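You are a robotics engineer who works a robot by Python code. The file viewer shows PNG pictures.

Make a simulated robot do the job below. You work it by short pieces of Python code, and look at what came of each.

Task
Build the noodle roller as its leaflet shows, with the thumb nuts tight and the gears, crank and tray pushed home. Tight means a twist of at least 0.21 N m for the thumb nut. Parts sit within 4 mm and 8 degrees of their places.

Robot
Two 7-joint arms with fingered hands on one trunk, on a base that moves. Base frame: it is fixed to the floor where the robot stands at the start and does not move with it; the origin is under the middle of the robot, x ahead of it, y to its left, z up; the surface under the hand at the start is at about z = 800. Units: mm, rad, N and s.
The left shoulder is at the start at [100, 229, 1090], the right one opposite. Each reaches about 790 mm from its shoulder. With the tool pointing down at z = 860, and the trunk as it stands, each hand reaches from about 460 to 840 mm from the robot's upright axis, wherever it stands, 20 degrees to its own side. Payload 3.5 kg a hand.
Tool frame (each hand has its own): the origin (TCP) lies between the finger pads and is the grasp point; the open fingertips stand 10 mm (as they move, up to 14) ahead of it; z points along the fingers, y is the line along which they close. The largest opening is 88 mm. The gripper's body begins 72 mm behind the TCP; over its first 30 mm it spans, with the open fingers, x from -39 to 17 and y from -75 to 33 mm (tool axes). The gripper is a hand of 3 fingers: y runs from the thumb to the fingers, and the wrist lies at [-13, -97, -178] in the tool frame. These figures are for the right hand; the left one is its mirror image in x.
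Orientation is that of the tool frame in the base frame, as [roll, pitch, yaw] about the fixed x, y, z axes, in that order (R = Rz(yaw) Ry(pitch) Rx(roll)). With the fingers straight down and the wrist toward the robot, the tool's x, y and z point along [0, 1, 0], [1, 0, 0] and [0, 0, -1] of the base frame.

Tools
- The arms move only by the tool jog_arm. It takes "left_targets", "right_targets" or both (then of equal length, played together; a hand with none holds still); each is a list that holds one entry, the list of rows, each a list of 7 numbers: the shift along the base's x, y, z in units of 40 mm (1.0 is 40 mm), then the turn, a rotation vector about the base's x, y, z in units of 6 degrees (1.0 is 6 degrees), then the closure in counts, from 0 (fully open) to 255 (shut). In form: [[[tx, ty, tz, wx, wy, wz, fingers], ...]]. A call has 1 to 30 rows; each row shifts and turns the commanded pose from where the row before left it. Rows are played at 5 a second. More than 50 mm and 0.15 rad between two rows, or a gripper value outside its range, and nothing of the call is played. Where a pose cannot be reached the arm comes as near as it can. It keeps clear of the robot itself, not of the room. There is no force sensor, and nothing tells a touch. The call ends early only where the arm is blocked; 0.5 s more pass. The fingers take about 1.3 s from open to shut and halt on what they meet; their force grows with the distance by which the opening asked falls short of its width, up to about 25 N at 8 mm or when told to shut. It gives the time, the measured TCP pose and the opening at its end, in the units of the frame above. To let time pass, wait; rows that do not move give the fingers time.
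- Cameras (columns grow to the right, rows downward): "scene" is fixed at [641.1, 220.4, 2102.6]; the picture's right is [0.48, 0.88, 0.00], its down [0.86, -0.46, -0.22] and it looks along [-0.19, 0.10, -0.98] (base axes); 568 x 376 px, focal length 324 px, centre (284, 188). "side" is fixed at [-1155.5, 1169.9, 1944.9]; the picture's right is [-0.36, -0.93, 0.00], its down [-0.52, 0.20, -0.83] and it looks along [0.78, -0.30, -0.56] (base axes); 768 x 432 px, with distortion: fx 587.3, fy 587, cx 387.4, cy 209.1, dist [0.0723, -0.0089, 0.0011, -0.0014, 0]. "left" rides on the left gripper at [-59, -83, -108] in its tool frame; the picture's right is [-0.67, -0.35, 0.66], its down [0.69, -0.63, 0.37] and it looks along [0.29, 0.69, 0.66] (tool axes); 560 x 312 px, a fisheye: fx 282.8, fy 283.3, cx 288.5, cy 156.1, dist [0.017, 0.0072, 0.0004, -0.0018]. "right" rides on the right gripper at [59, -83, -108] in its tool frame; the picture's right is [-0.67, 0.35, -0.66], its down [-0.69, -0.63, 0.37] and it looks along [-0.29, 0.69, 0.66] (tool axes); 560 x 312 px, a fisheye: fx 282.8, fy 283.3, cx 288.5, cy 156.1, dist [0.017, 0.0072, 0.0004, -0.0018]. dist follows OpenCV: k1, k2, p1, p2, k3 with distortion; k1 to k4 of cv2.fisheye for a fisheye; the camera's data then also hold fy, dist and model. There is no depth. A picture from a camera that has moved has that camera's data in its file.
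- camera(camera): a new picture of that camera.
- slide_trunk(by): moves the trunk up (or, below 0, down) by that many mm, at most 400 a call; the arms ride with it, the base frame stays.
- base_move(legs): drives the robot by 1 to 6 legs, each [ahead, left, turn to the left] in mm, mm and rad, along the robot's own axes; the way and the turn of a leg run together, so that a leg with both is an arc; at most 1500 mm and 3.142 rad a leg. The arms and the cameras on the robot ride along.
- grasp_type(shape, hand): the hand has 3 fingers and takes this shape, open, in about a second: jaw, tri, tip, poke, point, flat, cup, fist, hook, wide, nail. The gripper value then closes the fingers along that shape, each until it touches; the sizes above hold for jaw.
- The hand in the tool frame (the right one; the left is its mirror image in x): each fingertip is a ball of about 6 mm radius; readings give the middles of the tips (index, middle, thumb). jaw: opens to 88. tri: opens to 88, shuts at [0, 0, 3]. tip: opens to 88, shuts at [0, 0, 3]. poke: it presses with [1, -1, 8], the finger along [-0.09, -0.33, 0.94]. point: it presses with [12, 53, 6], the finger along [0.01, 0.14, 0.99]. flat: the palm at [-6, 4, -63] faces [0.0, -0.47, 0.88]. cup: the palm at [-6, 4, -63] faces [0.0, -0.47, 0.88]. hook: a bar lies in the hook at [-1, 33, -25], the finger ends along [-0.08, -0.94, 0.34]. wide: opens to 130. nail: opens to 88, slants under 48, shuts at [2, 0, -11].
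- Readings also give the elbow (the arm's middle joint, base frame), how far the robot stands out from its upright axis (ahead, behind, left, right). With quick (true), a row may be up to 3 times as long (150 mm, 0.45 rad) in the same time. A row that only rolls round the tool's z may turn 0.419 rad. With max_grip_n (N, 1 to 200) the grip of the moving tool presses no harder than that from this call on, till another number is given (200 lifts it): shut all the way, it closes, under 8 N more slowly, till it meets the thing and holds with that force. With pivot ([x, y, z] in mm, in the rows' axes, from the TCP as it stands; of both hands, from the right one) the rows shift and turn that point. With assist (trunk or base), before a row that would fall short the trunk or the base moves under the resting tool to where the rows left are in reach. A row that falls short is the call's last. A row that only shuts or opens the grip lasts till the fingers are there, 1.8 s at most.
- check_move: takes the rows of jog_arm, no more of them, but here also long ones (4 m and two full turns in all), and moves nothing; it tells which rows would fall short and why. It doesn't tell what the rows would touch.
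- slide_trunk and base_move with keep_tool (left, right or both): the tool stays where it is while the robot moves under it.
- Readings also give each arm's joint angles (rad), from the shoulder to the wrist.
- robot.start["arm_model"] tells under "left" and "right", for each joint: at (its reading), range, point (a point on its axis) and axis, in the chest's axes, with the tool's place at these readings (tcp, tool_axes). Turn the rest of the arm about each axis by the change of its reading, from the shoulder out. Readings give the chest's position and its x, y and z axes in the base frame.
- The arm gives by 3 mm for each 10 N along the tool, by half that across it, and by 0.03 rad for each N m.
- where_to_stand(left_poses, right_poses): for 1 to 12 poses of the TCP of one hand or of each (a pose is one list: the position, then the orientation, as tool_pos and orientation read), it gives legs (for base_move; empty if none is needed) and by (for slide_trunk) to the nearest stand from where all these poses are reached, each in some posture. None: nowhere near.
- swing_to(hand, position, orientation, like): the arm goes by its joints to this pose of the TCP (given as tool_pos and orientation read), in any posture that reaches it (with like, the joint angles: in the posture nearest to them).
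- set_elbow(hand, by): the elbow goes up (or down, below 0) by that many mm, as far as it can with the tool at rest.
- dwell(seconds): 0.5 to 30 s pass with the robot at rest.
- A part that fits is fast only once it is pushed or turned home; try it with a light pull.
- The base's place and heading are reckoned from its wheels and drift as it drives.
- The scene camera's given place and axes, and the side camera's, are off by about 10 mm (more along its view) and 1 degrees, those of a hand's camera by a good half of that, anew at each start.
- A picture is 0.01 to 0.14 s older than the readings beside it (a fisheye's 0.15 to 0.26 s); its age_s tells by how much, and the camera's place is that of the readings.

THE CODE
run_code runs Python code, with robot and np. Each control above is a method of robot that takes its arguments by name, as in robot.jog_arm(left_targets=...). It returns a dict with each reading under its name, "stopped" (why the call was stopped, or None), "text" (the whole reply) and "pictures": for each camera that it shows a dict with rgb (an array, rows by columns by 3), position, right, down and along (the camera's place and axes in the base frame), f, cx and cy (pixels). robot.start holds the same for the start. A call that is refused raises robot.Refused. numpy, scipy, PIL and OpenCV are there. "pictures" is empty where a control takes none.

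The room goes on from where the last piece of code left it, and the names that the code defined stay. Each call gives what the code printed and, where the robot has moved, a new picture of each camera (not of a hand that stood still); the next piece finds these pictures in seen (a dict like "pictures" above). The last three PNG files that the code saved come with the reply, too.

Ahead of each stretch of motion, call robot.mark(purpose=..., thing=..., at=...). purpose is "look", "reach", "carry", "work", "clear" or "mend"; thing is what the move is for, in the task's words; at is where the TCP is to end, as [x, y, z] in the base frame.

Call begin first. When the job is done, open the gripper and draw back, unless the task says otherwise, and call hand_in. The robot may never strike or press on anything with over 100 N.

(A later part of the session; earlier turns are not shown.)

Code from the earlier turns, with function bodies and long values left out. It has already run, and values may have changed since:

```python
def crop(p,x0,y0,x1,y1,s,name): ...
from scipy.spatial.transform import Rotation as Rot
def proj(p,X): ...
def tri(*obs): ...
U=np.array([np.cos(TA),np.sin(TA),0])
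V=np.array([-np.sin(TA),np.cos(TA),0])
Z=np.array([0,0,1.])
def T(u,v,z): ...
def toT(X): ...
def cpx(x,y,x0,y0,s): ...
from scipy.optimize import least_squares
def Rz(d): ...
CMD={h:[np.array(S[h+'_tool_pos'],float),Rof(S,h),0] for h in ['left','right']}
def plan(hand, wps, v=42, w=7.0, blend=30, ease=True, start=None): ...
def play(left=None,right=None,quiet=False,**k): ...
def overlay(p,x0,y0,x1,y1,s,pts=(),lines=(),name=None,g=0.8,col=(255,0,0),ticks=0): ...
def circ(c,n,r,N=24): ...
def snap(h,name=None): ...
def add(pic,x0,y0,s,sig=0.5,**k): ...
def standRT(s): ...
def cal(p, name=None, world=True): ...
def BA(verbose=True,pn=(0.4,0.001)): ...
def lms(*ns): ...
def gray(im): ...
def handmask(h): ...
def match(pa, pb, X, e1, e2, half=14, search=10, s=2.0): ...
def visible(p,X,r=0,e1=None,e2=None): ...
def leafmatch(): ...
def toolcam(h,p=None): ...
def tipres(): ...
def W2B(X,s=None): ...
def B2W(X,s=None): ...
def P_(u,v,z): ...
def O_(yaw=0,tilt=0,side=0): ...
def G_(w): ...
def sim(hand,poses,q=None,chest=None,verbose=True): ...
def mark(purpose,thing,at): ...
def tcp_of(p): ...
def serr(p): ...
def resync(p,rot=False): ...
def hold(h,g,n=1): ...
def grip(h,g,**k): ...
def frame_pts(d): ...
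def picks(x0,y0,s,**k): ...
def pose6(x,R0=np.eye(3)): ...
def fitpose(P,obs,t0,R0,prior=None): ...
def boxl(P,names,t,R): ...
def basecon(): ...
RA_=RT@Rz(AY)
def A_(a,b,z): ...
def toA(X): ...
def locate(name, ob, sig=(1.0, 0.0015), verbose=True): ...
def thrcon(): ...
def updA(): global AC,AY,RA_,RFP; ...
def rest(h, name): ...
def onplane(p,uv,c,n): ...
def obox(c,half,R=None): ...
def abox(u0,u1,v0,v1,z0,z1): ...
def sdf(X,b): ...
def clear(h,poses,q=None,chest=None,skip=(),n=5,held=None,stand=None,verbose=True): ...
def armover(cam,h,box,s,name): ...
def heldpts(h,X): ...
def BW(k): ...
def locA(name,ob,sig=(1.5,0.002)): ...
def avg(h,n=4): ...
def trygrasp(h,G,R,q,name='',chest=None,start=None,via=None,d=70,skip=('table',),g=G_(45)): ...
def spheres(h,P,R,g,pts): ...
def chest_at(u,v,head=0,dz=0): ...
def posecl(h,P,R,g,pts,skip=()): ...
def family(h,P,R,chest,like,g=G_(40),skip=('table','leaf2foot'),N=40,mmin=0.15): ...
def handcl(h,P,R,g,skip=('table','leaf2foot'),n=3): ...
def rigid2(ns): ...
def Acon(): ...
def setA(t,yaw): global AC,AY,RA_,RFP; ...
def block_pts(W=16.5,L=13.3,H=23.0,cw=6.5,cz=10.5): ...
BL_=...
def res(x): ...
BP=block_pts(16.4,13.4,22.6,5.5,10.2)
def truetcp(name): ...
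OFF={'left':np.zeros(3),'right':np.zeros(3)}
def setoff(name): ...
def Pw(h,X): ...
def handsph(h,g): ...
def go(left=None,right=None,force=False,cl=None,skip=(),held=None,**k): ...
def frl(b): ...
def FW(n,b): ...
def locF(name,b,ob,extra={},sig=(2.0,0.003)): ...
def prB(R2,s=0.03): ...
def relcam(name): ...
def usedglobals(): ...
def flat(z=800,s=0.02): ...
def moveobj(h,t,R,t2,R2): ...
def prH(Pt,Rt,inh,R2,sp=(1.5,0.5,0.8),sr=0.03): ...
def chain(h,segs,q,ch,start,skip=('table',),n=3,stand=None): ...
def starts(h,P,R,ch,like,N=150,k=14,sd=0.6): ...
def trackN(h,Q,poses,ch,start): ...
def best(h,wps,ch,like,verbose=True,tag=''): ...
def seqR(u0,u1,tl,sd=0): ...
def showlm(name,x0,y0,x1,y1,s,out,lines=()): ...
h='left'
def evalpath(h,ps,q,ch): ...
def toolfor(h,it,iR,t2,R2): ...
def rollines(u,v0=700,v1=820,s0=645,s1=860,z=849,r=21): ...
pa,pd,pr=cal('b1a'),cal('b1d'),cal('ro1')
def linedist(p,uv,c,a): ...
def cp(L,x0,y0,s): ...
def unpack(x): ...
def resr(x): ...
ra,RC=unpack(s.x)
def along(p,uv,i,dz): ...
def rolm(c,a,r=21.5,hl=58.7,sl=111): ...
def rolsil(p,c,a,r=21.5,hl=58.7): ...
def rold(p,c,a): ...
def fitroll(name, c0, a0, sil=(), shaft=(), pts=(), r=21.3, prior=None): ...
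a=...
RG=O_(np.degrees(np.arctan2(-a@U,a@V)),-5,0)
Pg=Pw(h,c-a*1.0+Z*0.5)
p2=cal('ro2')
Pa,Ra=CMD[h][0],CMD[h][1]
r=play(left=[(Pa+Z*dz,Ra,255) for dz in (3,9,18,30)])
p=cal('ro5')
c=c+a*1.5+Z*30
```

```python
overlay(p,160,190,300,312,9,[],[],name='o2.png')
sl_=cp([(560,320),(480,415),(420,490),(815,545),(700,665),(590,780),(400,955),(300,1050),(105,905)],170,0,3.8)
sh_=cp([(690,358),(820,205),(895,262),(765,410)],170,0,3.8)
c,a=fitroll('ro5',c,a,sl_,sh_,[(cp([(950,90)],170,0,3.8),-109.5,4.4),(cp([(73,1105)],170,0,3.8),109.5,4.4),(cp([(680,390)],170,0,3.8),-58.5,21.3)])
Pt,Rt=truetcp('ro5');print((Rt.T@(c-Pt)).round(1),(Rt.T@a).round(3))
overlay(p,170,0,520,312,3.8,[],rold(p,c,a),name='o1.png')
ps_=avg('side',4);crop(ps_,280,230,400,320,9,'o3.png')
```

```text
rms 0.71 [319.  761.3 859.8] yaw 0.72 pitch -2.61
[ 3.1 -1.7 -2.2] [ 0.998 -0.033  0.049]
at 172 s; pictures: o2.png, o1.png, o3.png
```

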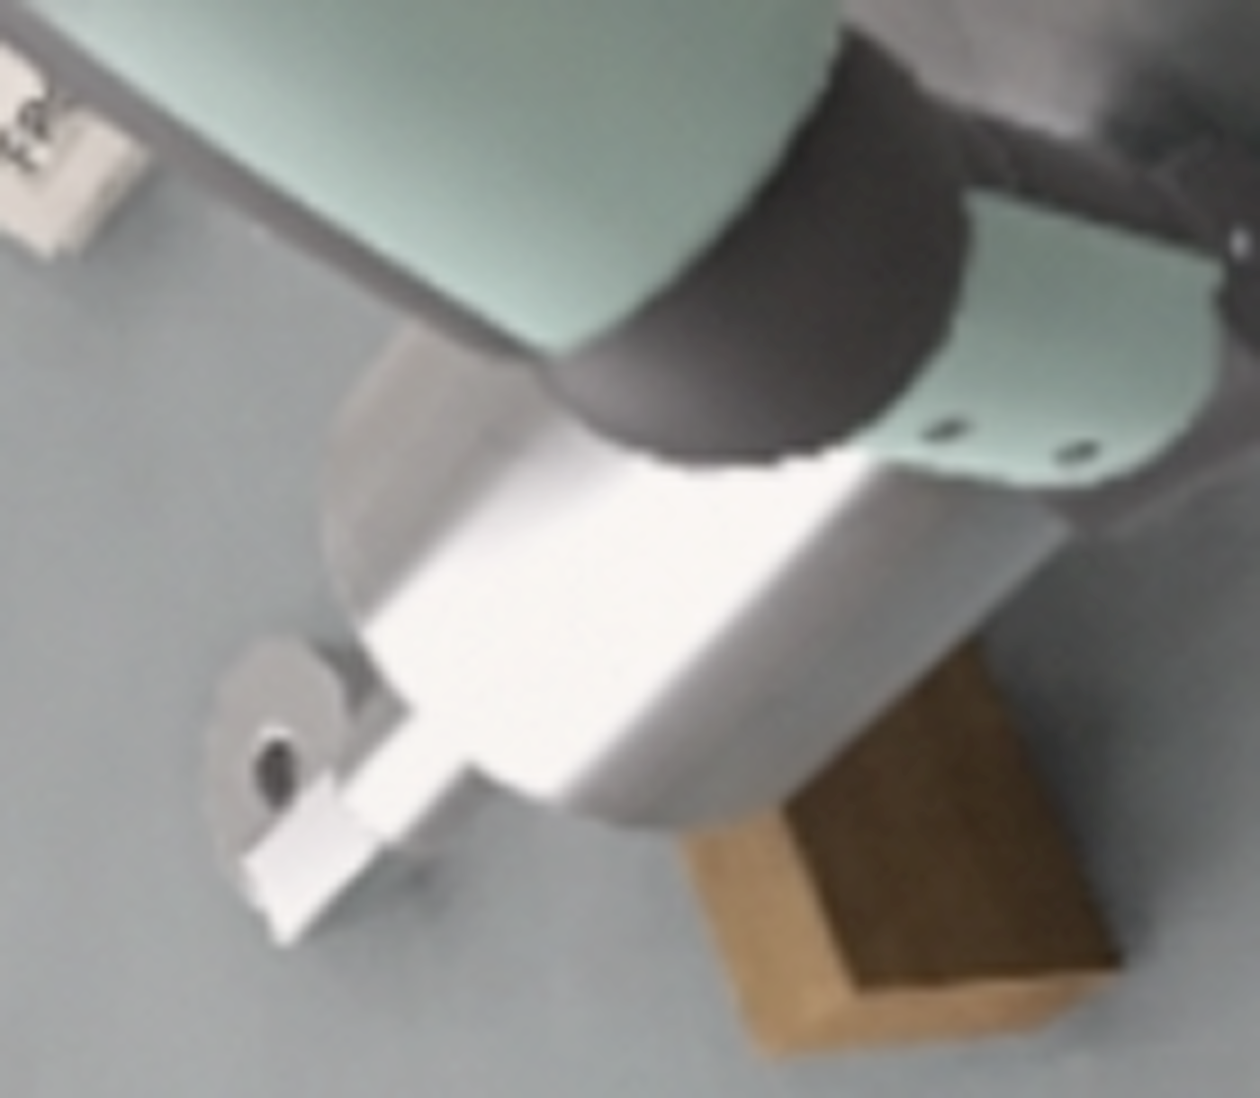

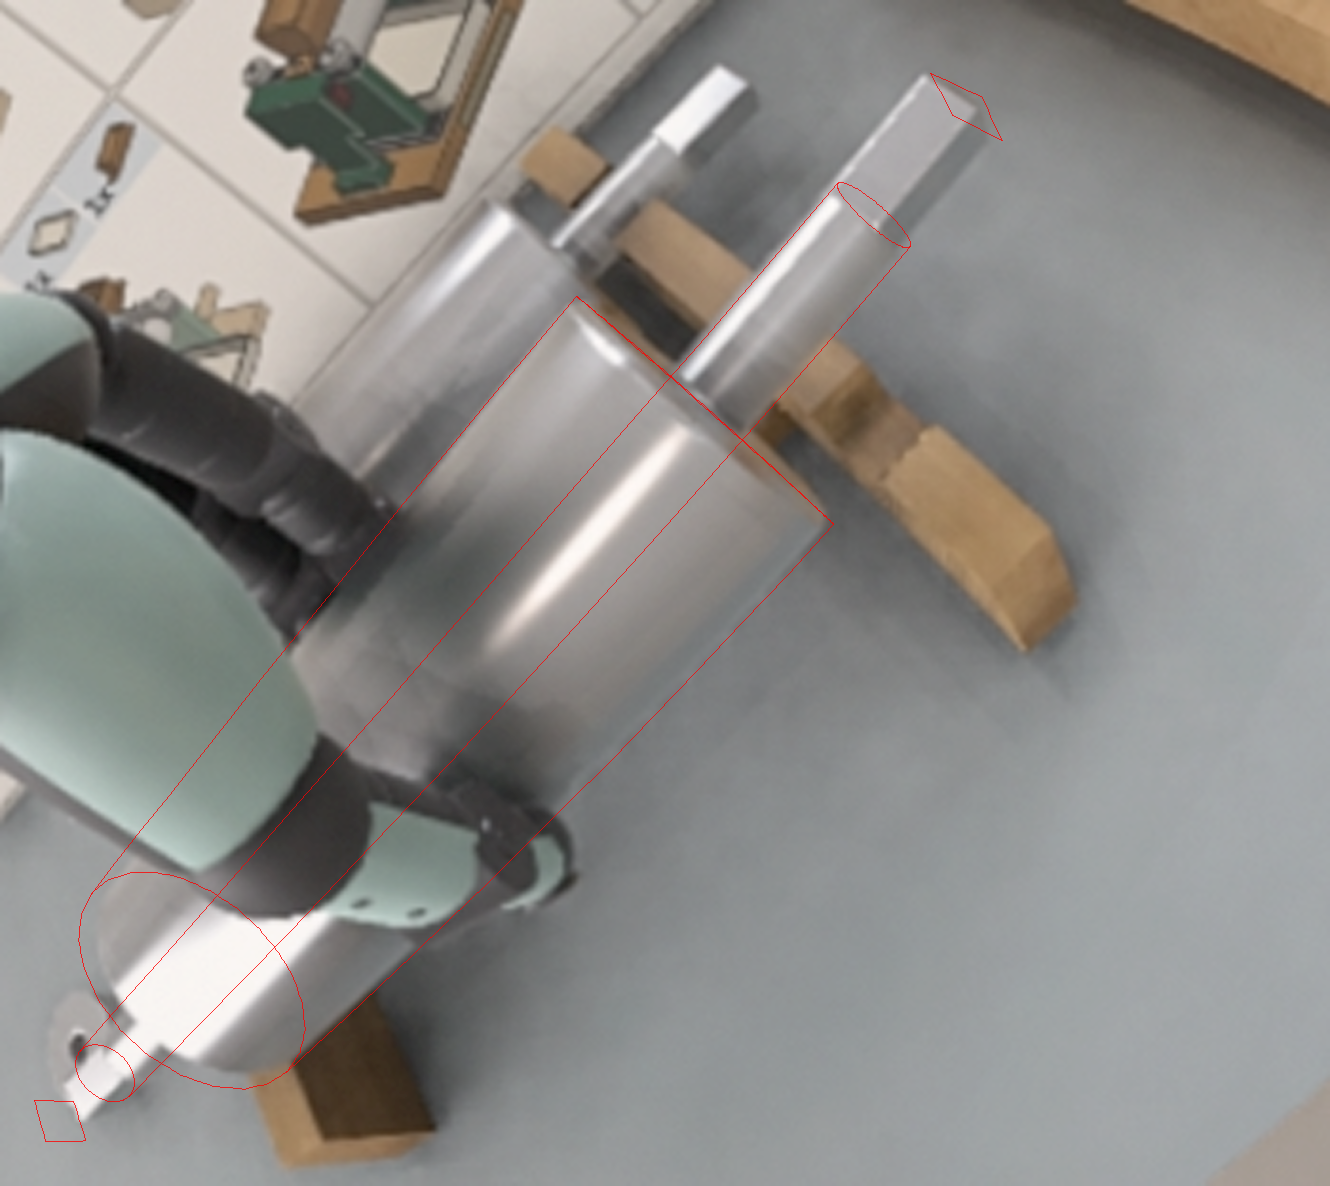

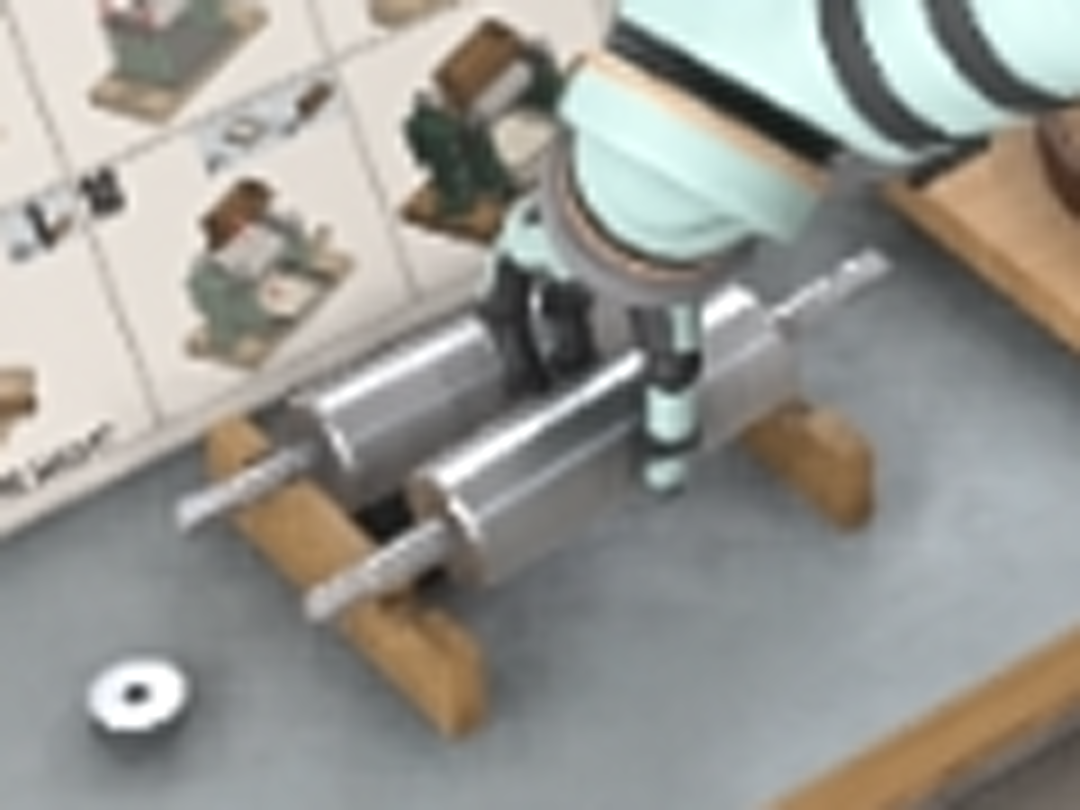

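```python
def fitroll(obs,c0,a0,r=21.3,prior=None,verbose=True):
    # obs: {pic: dict(sil=,shaft=,circ=[(uvs,s,rad)],pt=[(uv,s,b,n)])}
    b0=np.cross(a0,Z);b0/=np.linalg.norm(b0);n0=np.cross(b0,a0);cams={k:cal(k) for k in obs}
    def un(x):
        a=a0+x[3]*b0/100+x[4]*n0/100;return c0+x[:3],a/np.linalg.norm(a)
    def res(x):
        c,a=un(x);o=[];b=np.cross(a,Z);b/=np.linalg.norm(b);n=np.cross(b,a)
        for k,ob in obs.items():
            p=cams[k];D=np.linalg.norm(c-p['position'])/p['f']
            if 'sil' in ob: o.append((linedist(p,ob['sil'],c,a)-r)/D)
            if 'shaft' in ob: o.append((linedist(p,ob['shaft'],c,a)-6)/D)
            for uv,s_,rad in ob.get('circ',()):
                Q=proj(p,circ(c+a*s_,a,rad,72));A,B=Q[:-1],Q[1:]
                for w in uv:
                    f=np.clip(((w-A)*(B-A)).sum(1)/((B-A)**2).sum(1),0,1);o.append([np.linalg.norm(A+f[:,None]*(B-A)-w,axis=1).min()])
            for uv,s_,bb,nn in ob.get('pt',()): o.append((proj(p,c+a*s_+b*bb+n*nn)-uv).ravel())
        if prior: o.append(prior(c,a))
        return np.concatenate(o)
    s=least_squares(res,np.zeros(5),loss='soft_l1',f_scale=1.0,diff_step=None,jac='3-point');c,a=un(s.x)
    if verbose: print('rms %.2f'%np.sqrt((s.fun**2).mean()),toT(c).round(1),'yaw %.2f pitch %.2f'%(np.degrees(np.arctan2(-a@U,a@V)),np.degrees(np.arcsin(a[2]))),s.fun.round(1))
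    return c,a
ob=dict(sil=cp([(560,320),(480,415),(420,490),(815,545),(700,665),(590,780),(400,955),(300,1050)],170,0,3.8),shaft=cp([(690,358),(820,205),(895,262),(765,410)],170,0,3.8),
 circ=[(cp([(325,480),(345,600),(410,705),(550,800),(670,830)],160,190,9),57.5,21.0),(cp([(680,390),(590,310),(780,480)],170,0,3.8),-58,21.0)],
 pt=[(cp([(243,862)],160,190,9),109.5,4.4,4.4),(cp([(285,945)],160,190,9),109.5,-4.4,4.4),(cp([(925,75)],170,0,3.8),-109.5,4.4,4.4),(cp([(980,105)],170,0,3.8),-109.5,-4.4,4.4)])
c,a=fitroll({'ro5':ob},c,a)
print((Rt.T@(c-Pt)).round(1),(Rt.T@a).round(3))
overlay(p,170,0,520,312,3.8,[],rold(p,c,a),name='o1.png')
ps_=cal(ps_);overlay(ps_,280,230,400,320,9,[],rolm(c,a)+rolm(RC[1]-ra*3.7,ra),name='o3.png')
```

```text
rms 1.26 [320.  760.6 858.3] yaw -0.13 pitch -3.85 [-0.1  0.2 -0.1  0.4 -0.1  0.3 -1.7 -1.4 -0.5 -0.2 -0.4 -0.7  0.3  0.9  1.6  0.8  0.4  0.6  0.4  0.2 -3.  -0.4 -4.6  1.   0.6  0.1 -0.3 -1.2]
[ 2.5 -0.6 -0.9] [ 0.997 -0.016  0.07 ]
at 172 s; pictures: o1.png, o3.png
```

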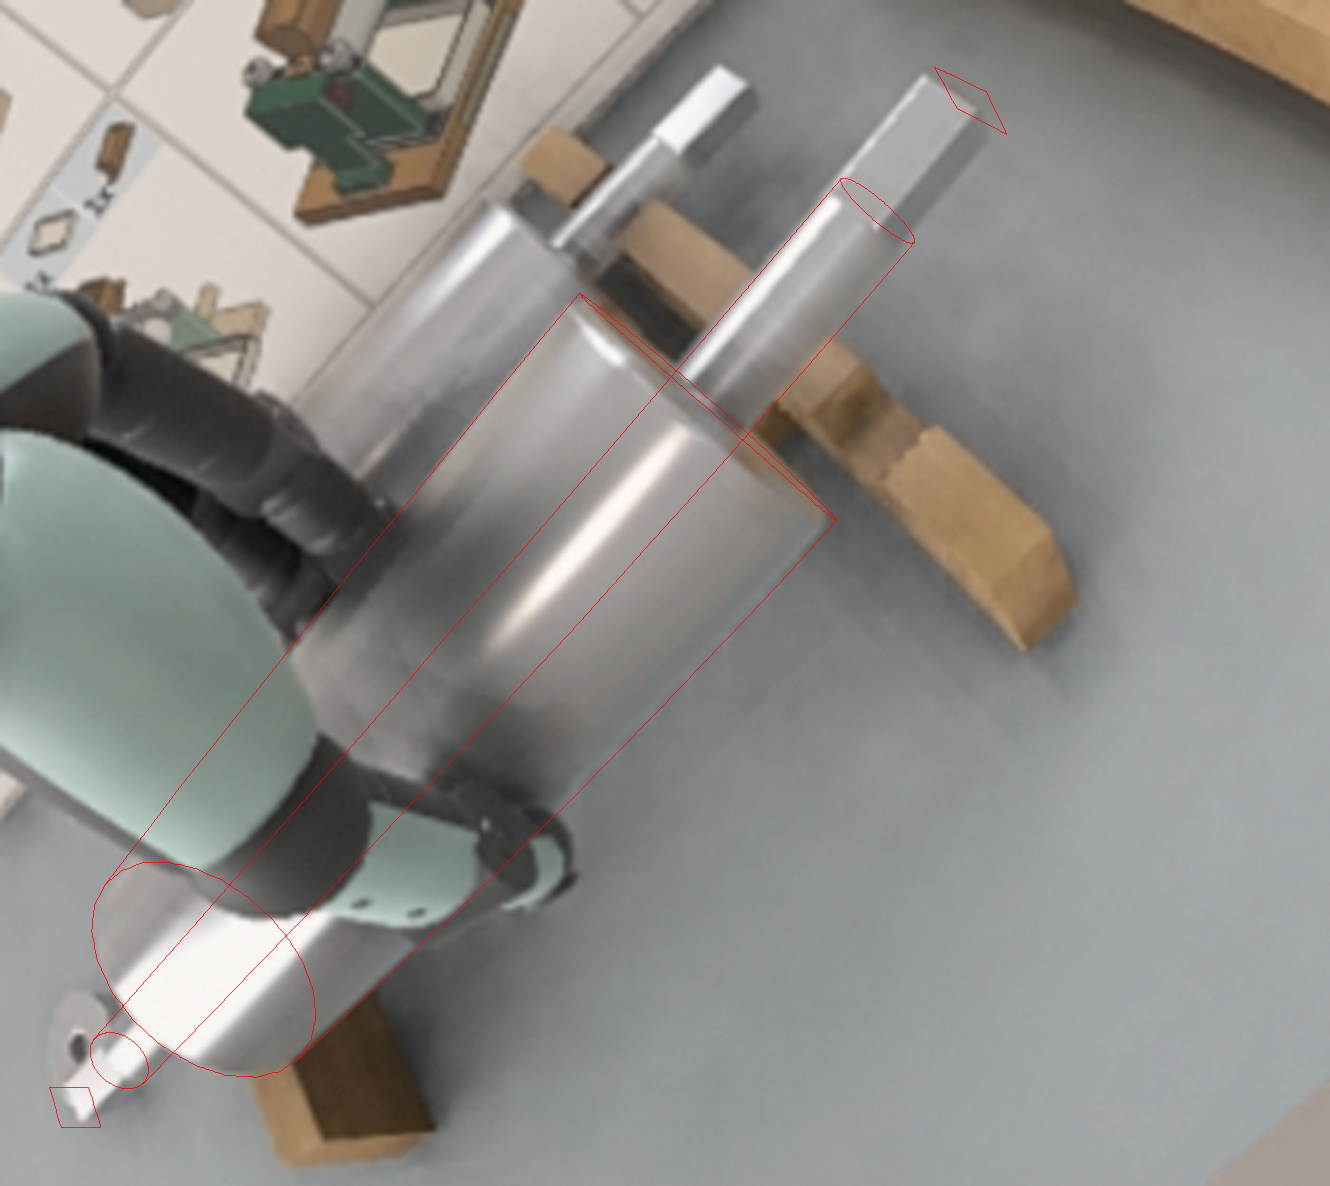

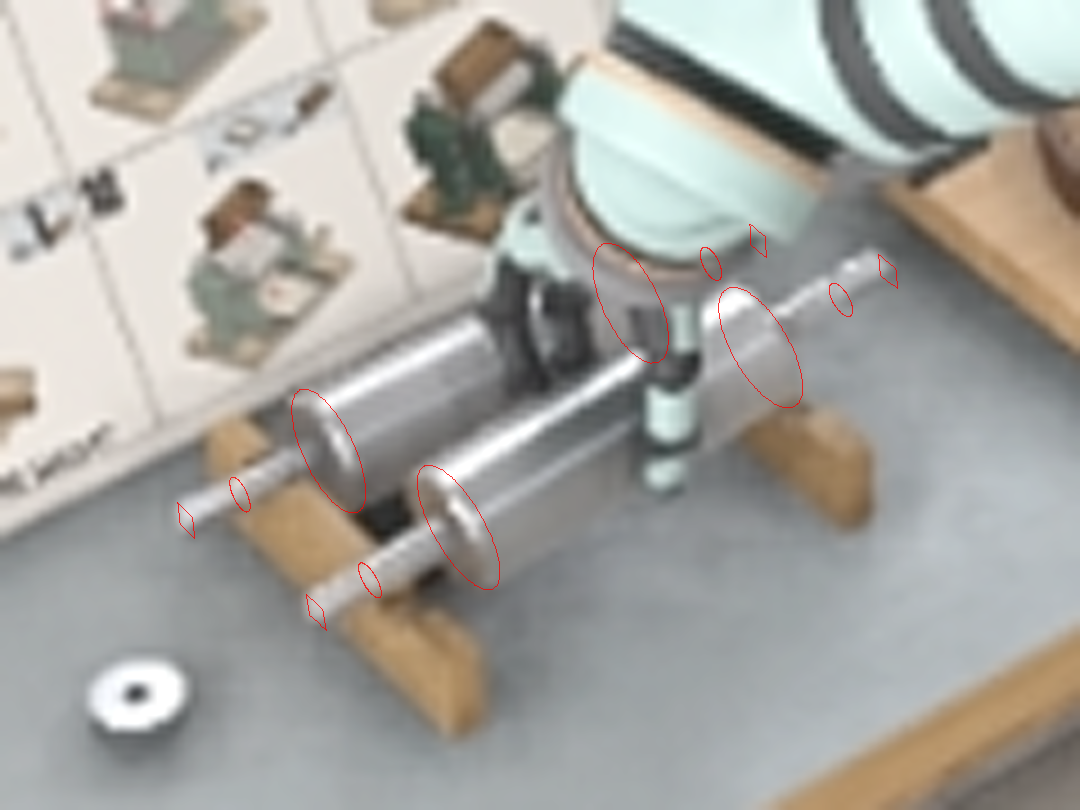

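```python
def rollR(a):
    b=np.cross(a,Z);b/=np.linalg.norm(b);return np.c_[b,a,np.cross(b,a)]
it,iR=Rt.T@(c-Pt),Rt.T@rollR(a)
OFF[h]=T(1.5,-3,1.5)
t2=A_(-22.3,0,960);R2=RA_.copy()
P,R=toolfor(h,it,iR,t2,R2)
held=np.array([it+iR@x for x in [[0,109,0],[0,-109,0],[0,85,-6],[0,-85,-6]]+[[21*np.cos(t),y,21*np.sin(t)] for y in (-58,0,58) for t in np.arange(8)*np.pi/4]])
Pa,Ra=CMD[h][0],CMD[h][1]
wps=[(Pa+Z*50,Ra,None),(P_(415,600,985),R,None),(P_(462,420,1012),R,None),(P+Z*50,R,None),(P,R,None)]
ps=plan(h,wps,v=34,blend=45);ok,_=sim(h,ps);clear(h,ps,held=held);print(len(ps))
if ok:
    r=go(left=plan(h,wps[:2],v=34,blend=45),held=held,cl=8,skip=('cradleL','cradleR','rollers'))
    print(r['left_fingertips']);rest(h,'ro6');p=cal('ro6');Pt,Rt=truetcp('ro6')
    c,a=Pt+Rt@it,Rt@iR[:,1]
    overlay(p,170,0,520,312,3.8,[],rold(p,c,a),name='o1.png')
```

```text
left ok rows 25 min margin 0.33 j5 row 1 err 0.0 camgap 102 max dq 0.28 elbow zmin 1121 end elb [ 309.  403. 1121.] q [ 1.31  0.44 -1.12  1.63  1.37 -1.97  1.96]
  clear: [('frameL', (7, 'held', 24)), ('rod-5474', (11, 'held', 24)), ('frameR', (11, 'held', 24)), ('cradleL', (15, 'held', 0)), ('rod-54-74', (16, 'held', 24))]
25
left ok rows 9 min margin 0.33 j5 row 1 err 0.0 camgap 102 max dq 0.27 elbow zmin 1221 end elb [  61.  668. 1232.] q [ 0.42  1.71 -0.51  1.86  1.61 -1.    0.73]
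  clear: [('cradle', (44, 'held', 0)), ('table', (50, 'held', 0)), ('mill', (82, 'held', 0)), ('leafback', (84, 'fing', 8))]
t 174.5 stopped None base [-73.6, 111.6, 0.324] chest [-75.5, 113.7, 1196.6]
left T [415.4 596.5 987.2] err [ 0.7 -3.6  2.2] rot err [-0.06 -0.   -0.11] w 33.0 elb [  58.  667. 1234.] q [ 0.37  1.72 -0.45  1.88  1.62 -1.    0.74]
[[-4.4, 21.6, 3.5], [9.4, 22.7, 4.7], [0.0, -24.9, 3.1]]
left settled [415.7 596.1 987.2] err [ 0.7 -3.9  2.2] [-0.1  -0.2  -0.03]
at 175 s; pictures: scene, left, side, o1.png
```

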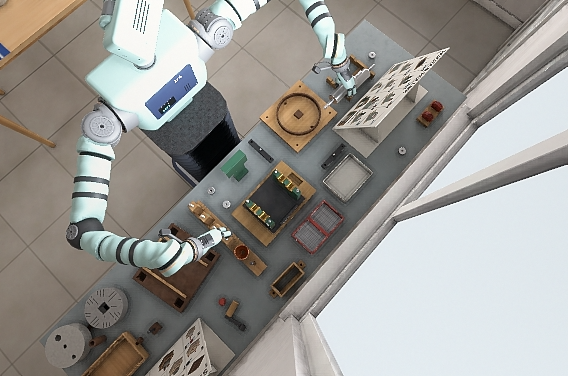

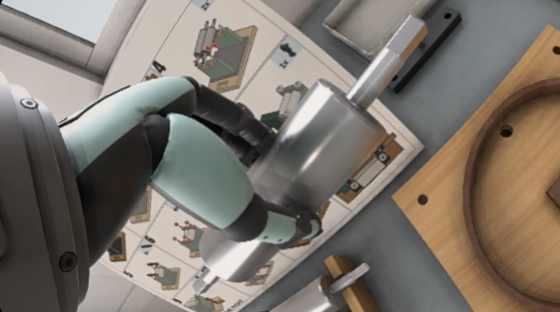

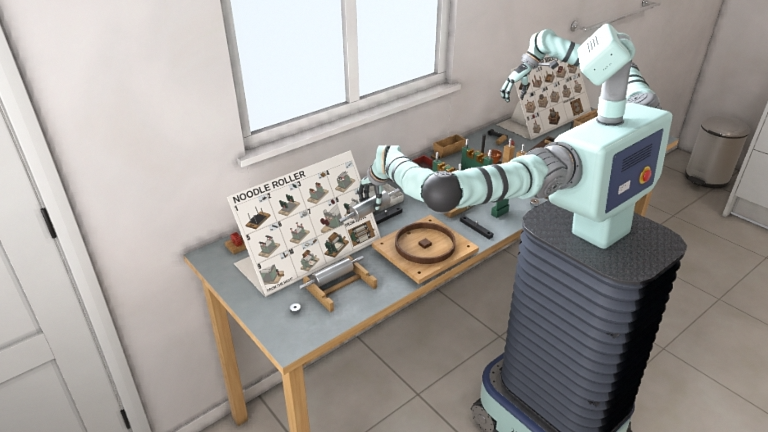

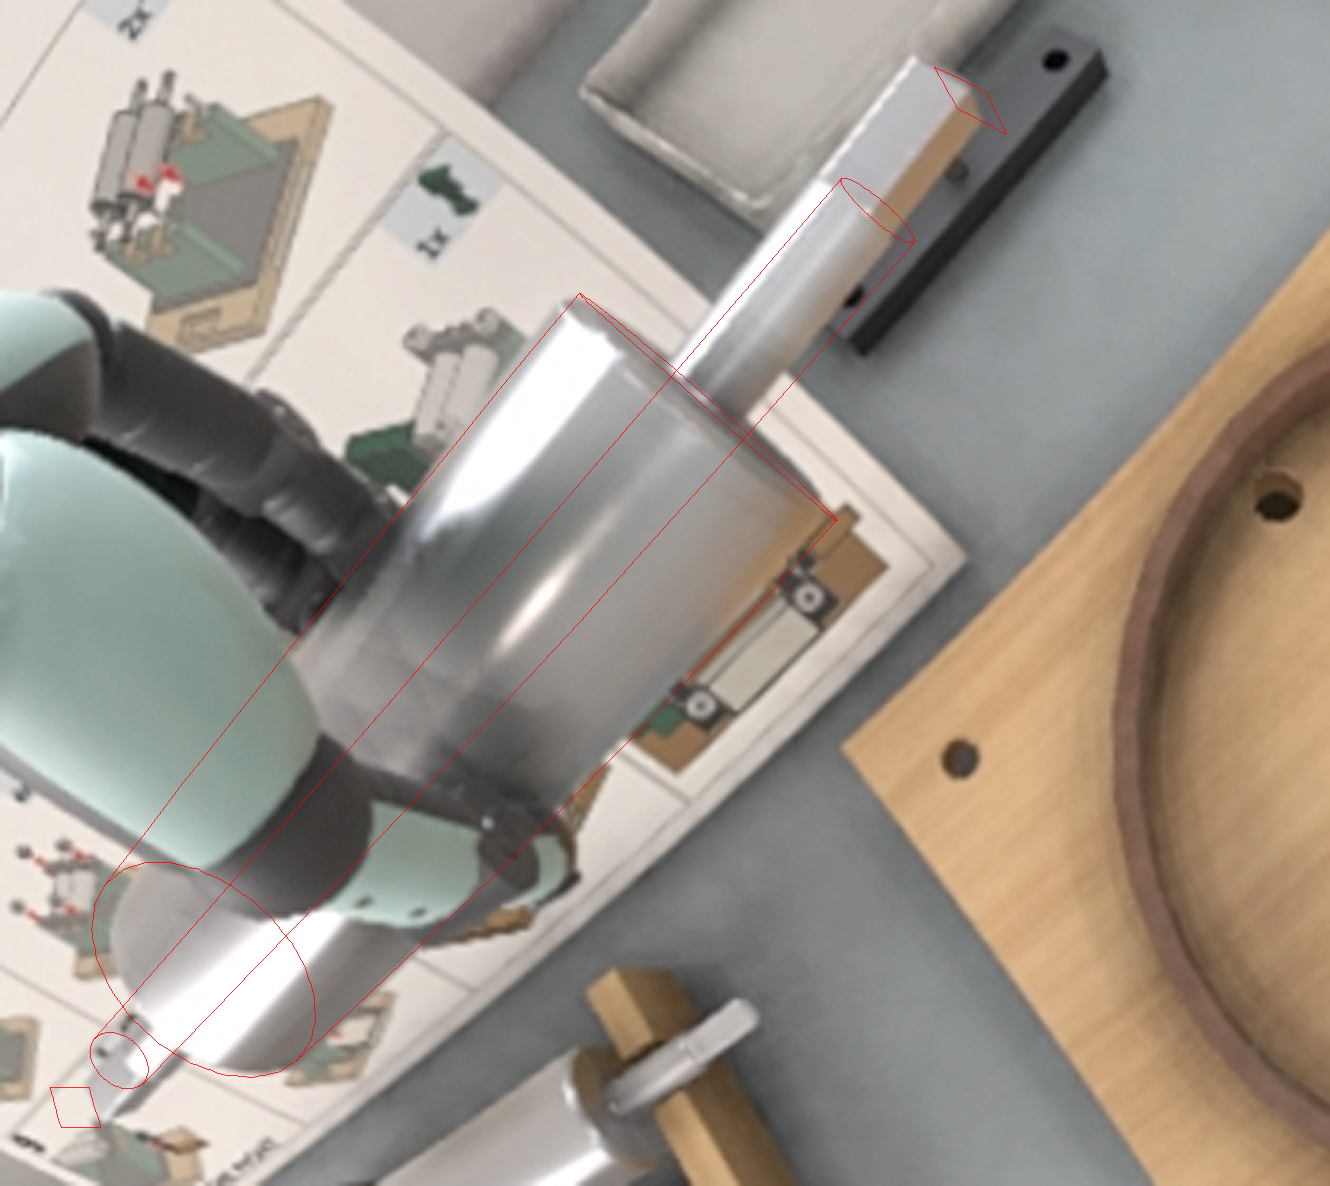

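```python
ob=dict(sil=cp([(555,315),(480,413),(425,485),(812,535),(630,735),(570,797),(410,955),(320,1045)],170,0,3.8),shaft=cp([(682,348),(810,190),(880,255),(755,405)],170,0,3.8),
 circ=[(cp([(110,940),(125,985),(150,1025),(195,1063),(250,1075)],170,0,3.8),57,20.8),(cp([(680,385),(585,305),(780,470)],170,0,3.8),-57.5,20.8)],
 pt=[(cp([(103,1120)],170,0,3.8),108,-4.4,4.4),(cp([(917,57)],170,0,3.8),-108,4.4,4.4),(cp([(972,88)],170,0,3.8),-108,-4.4,4.4)])
c,a=fitroll({'ro6':ob},c,a,r=21.1)
print((Rt.T@(c-Pt)).round(1),(Rt.T@a).round(3))
it,iR=Rt.T@(c-Pt),Rt.T@rollR(a)
iRp=Rot.from_rotvec([0,-np.radians(2),0]).as_matrix()@iR;print(iRp[:,1])
t2=A_(-22.3,0,972)
P,R=toolfor(h,it,iRp,t2,R2)
wps=[(P_(462,420,1015),R,None),(P+Z*42+V*30,R,None),(P,R,None)]
r=go(left=plan(h,wps,v=40,blend=45),held=held,cl=5)
print(r['left_fingertips']);rest(h,'ro7');p=cal('ro7');Pt,Rt=truetcp('ro7');snap('right','ro7R')
c,a=Pt+Rt@it,Rt@iRp[:,1]
blk=lambda a_,b_:[boxl(BP,l,A_(a_,b_,907.6),RA_@Rz(90)) for l in BL_]
overlay(p,170,0,520,312,3.8,[],rold(p,c,a)+blk(-22.3,-74.5)+blk(-22.3,74.5),name='o1.png')
pR=cal('ro7R');overlay(pR,140,0,300,170,7,[],rold(pR,c,a)+blk(-22.3,-74.5)+blk(-22.3,74.5),name='o2.png')
```

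```text
rms 1.27 [414.  598.6 989.4] yaw -0.08 pitch -3.02 [-1.1 -1.4 -1.4 -0.8 -0.6 -0.6 -1.1 -0.4  0.   0.2 -1.5 -1.6  0.4  0.3  0.8  1.9  0.9  1.2  1.2  0.4 -4.3  0.2 -0.7  0.7 -1.1 -0.6]
[ 2.6 -1.9 -2. ] [0.993 0.001 0.119]
[0.98812918 0.00136124 0.15361924]
left ok rows 14 min margin 0.49 j4 row 4 err 0.0 camgap 102 max dq 0.17 elbow zmin 1129 end elb [ 315.  388. 1129.] q [ 1.35  0.4  -1.12  1.6   1.44 -2.1   2.01]
  clear: [('rod-5474', (14, 'held', 13)), ('frameR', (16, 'held', 13)), ('rod-54-74', (17, 'held', 13)), ('frameL', (21, 'held', 13))]
t 178.5 stopped None base [-73.6, 111.6, 0.324] chest [-74.4, 110.3, 1198.7]
left T [472.4 125.3 970.8] err [ 1.2 -2.   2.8] rot err [-0.1  -0.19 -0.12] w 33.8 elb [ 317.  387. 1137.] q [ 1.36  0.41 -1.14  1.61  1.45 -2.09  2.02]
[[-5.4, 21.8, 2.6], [9.2, 22.3, 3.4], [0.2, -26.1, 3.1]]
left settled [472.4 124.9 970.4] err [ 1.2 -2.2  2.4] [-0.13 -0.2  -0.16]
at 179 s; pictures: scene, left, side, o1.png, o2.png
```

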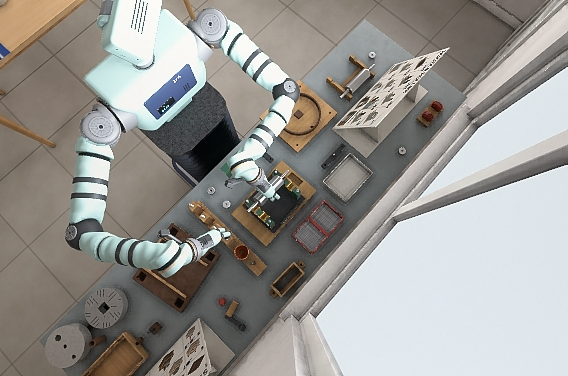

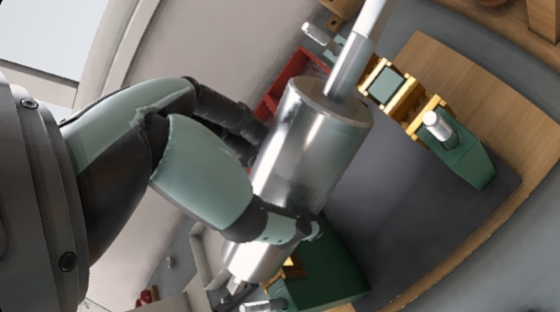

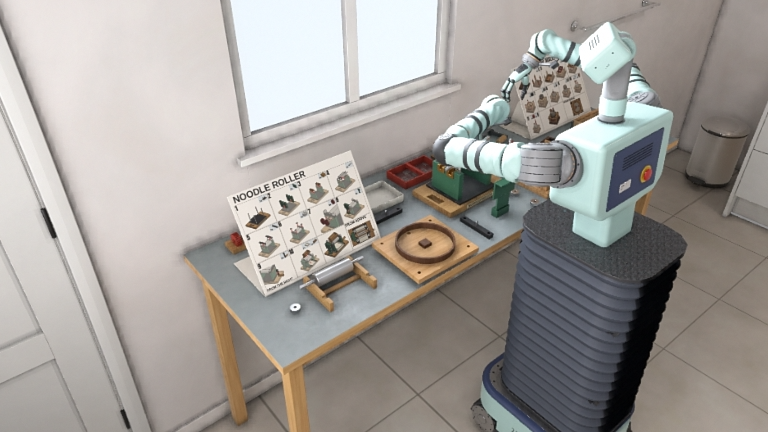

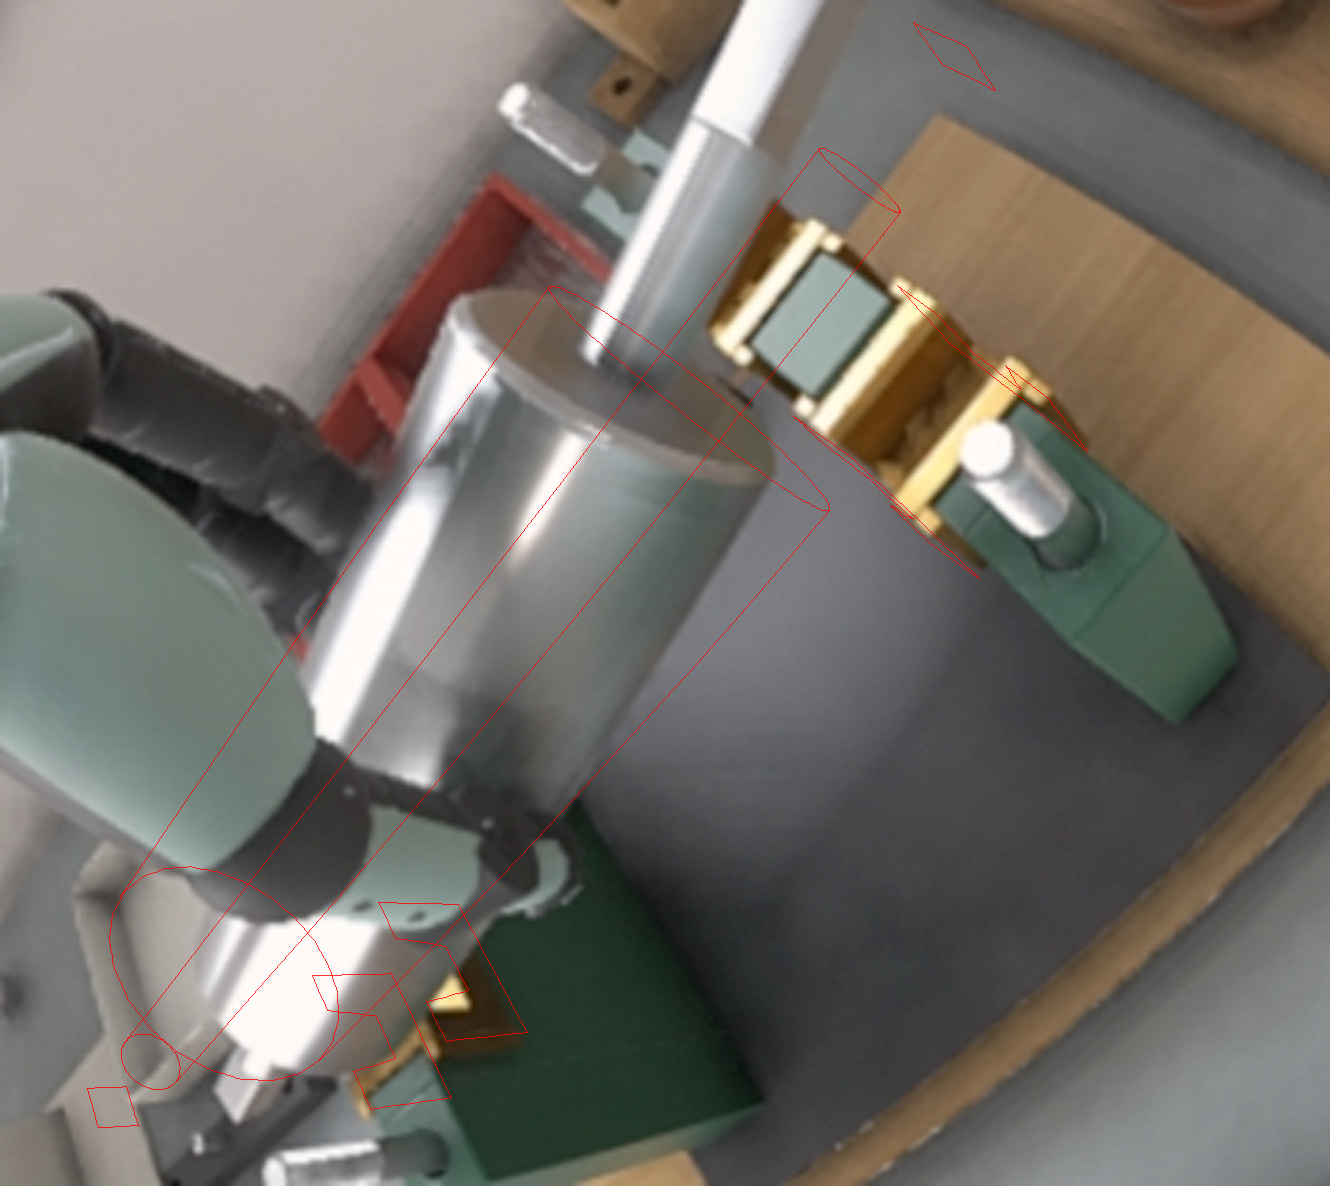

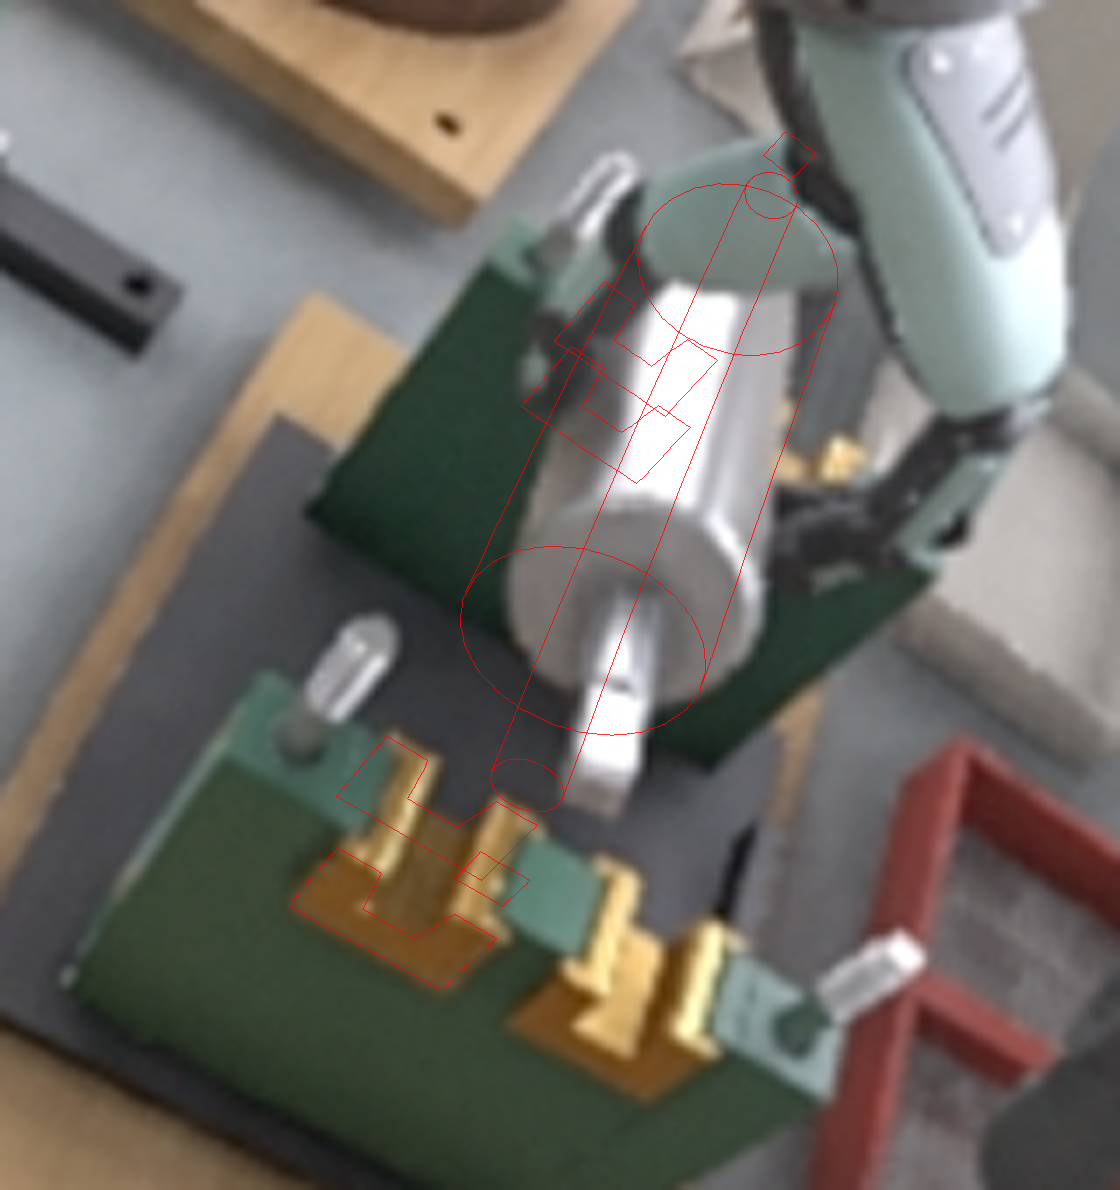

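```python
ob=dict(sil=cp([(440,335),(385,470),(310,680),(760,500),(660,670),(570,795),(440,985),(390,1040),(205,945)],170,0,3.8),shaft=cp([(590,335),(690,125),(780,180),(685,350)],170,0,3.8),
 circ=[(cp([(198,975),(220,1020),(270,1062),(330,1075)],170,0,3.8),57,20.8),(cp([(470,292),(530,290),(772,450)],170,0,3.8),-57.8,20.5)],
 pt=[(cp([(235,1122)],170,0,3.8),108,-4.4,4.4)])
obR=dict(sil=cp([(520,520),(560,420),(778,470),(797,330)],140,0,7),circ=[(cp([(508,600),(530,665),(590,705),(700,695),(755,640),(762,600)],140,0,7),-57.5,21)],pt=[(cp([(595,790)],140,0,7),-108,0,0)])
a0=Rot.from_rotvec(-np.radians(14)*RA_[:,0]).as_matrix()@a
c,a=fitroll({'ro7':ob,'ro7R':obR},c,a0,r=21.1)
print(toA(c).round(1),(a@RA_).round(3),(Rt.T@(c-Pt)).round(1),(Rt.T@a).round(3))
overlay(p,170,0,520,312,3.8,[],rold(p,c,a)+blk(-22.3,-74.5)+blk(-22.3,74.5),name='o1.png')
overlay(pR,140,0,300,170,7,[],rold(pR,c,a)+blk(-22.3,-74.5)+blk(-22.3,74.5),name='o2.png')
```

```text
rms 1.70 [471.3 127.9 969.8] yaw 2.35 pitch -12.66 [-0.3 -0.9 -4.   0.3  1.2 -0.8 -1.5 -4.7 -5.  -1.5 -0.9 -0.2 -1.3  0.   0.8  1.8  1.4  0.6  2.2  0.1 -2.2  0.1  0.3 -0.9  1.   1.4  0.7  0.2  0.1  0.   0.8  1.3 -0.6
  1.1]
[-22.    1.6 969.8] [-0.028  0.975 -0.219] [ 2.8 -1.1  1.1] [ 0.931 -0.012  0.366]
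at 179 s; pictures: o1.png, o2.png
```

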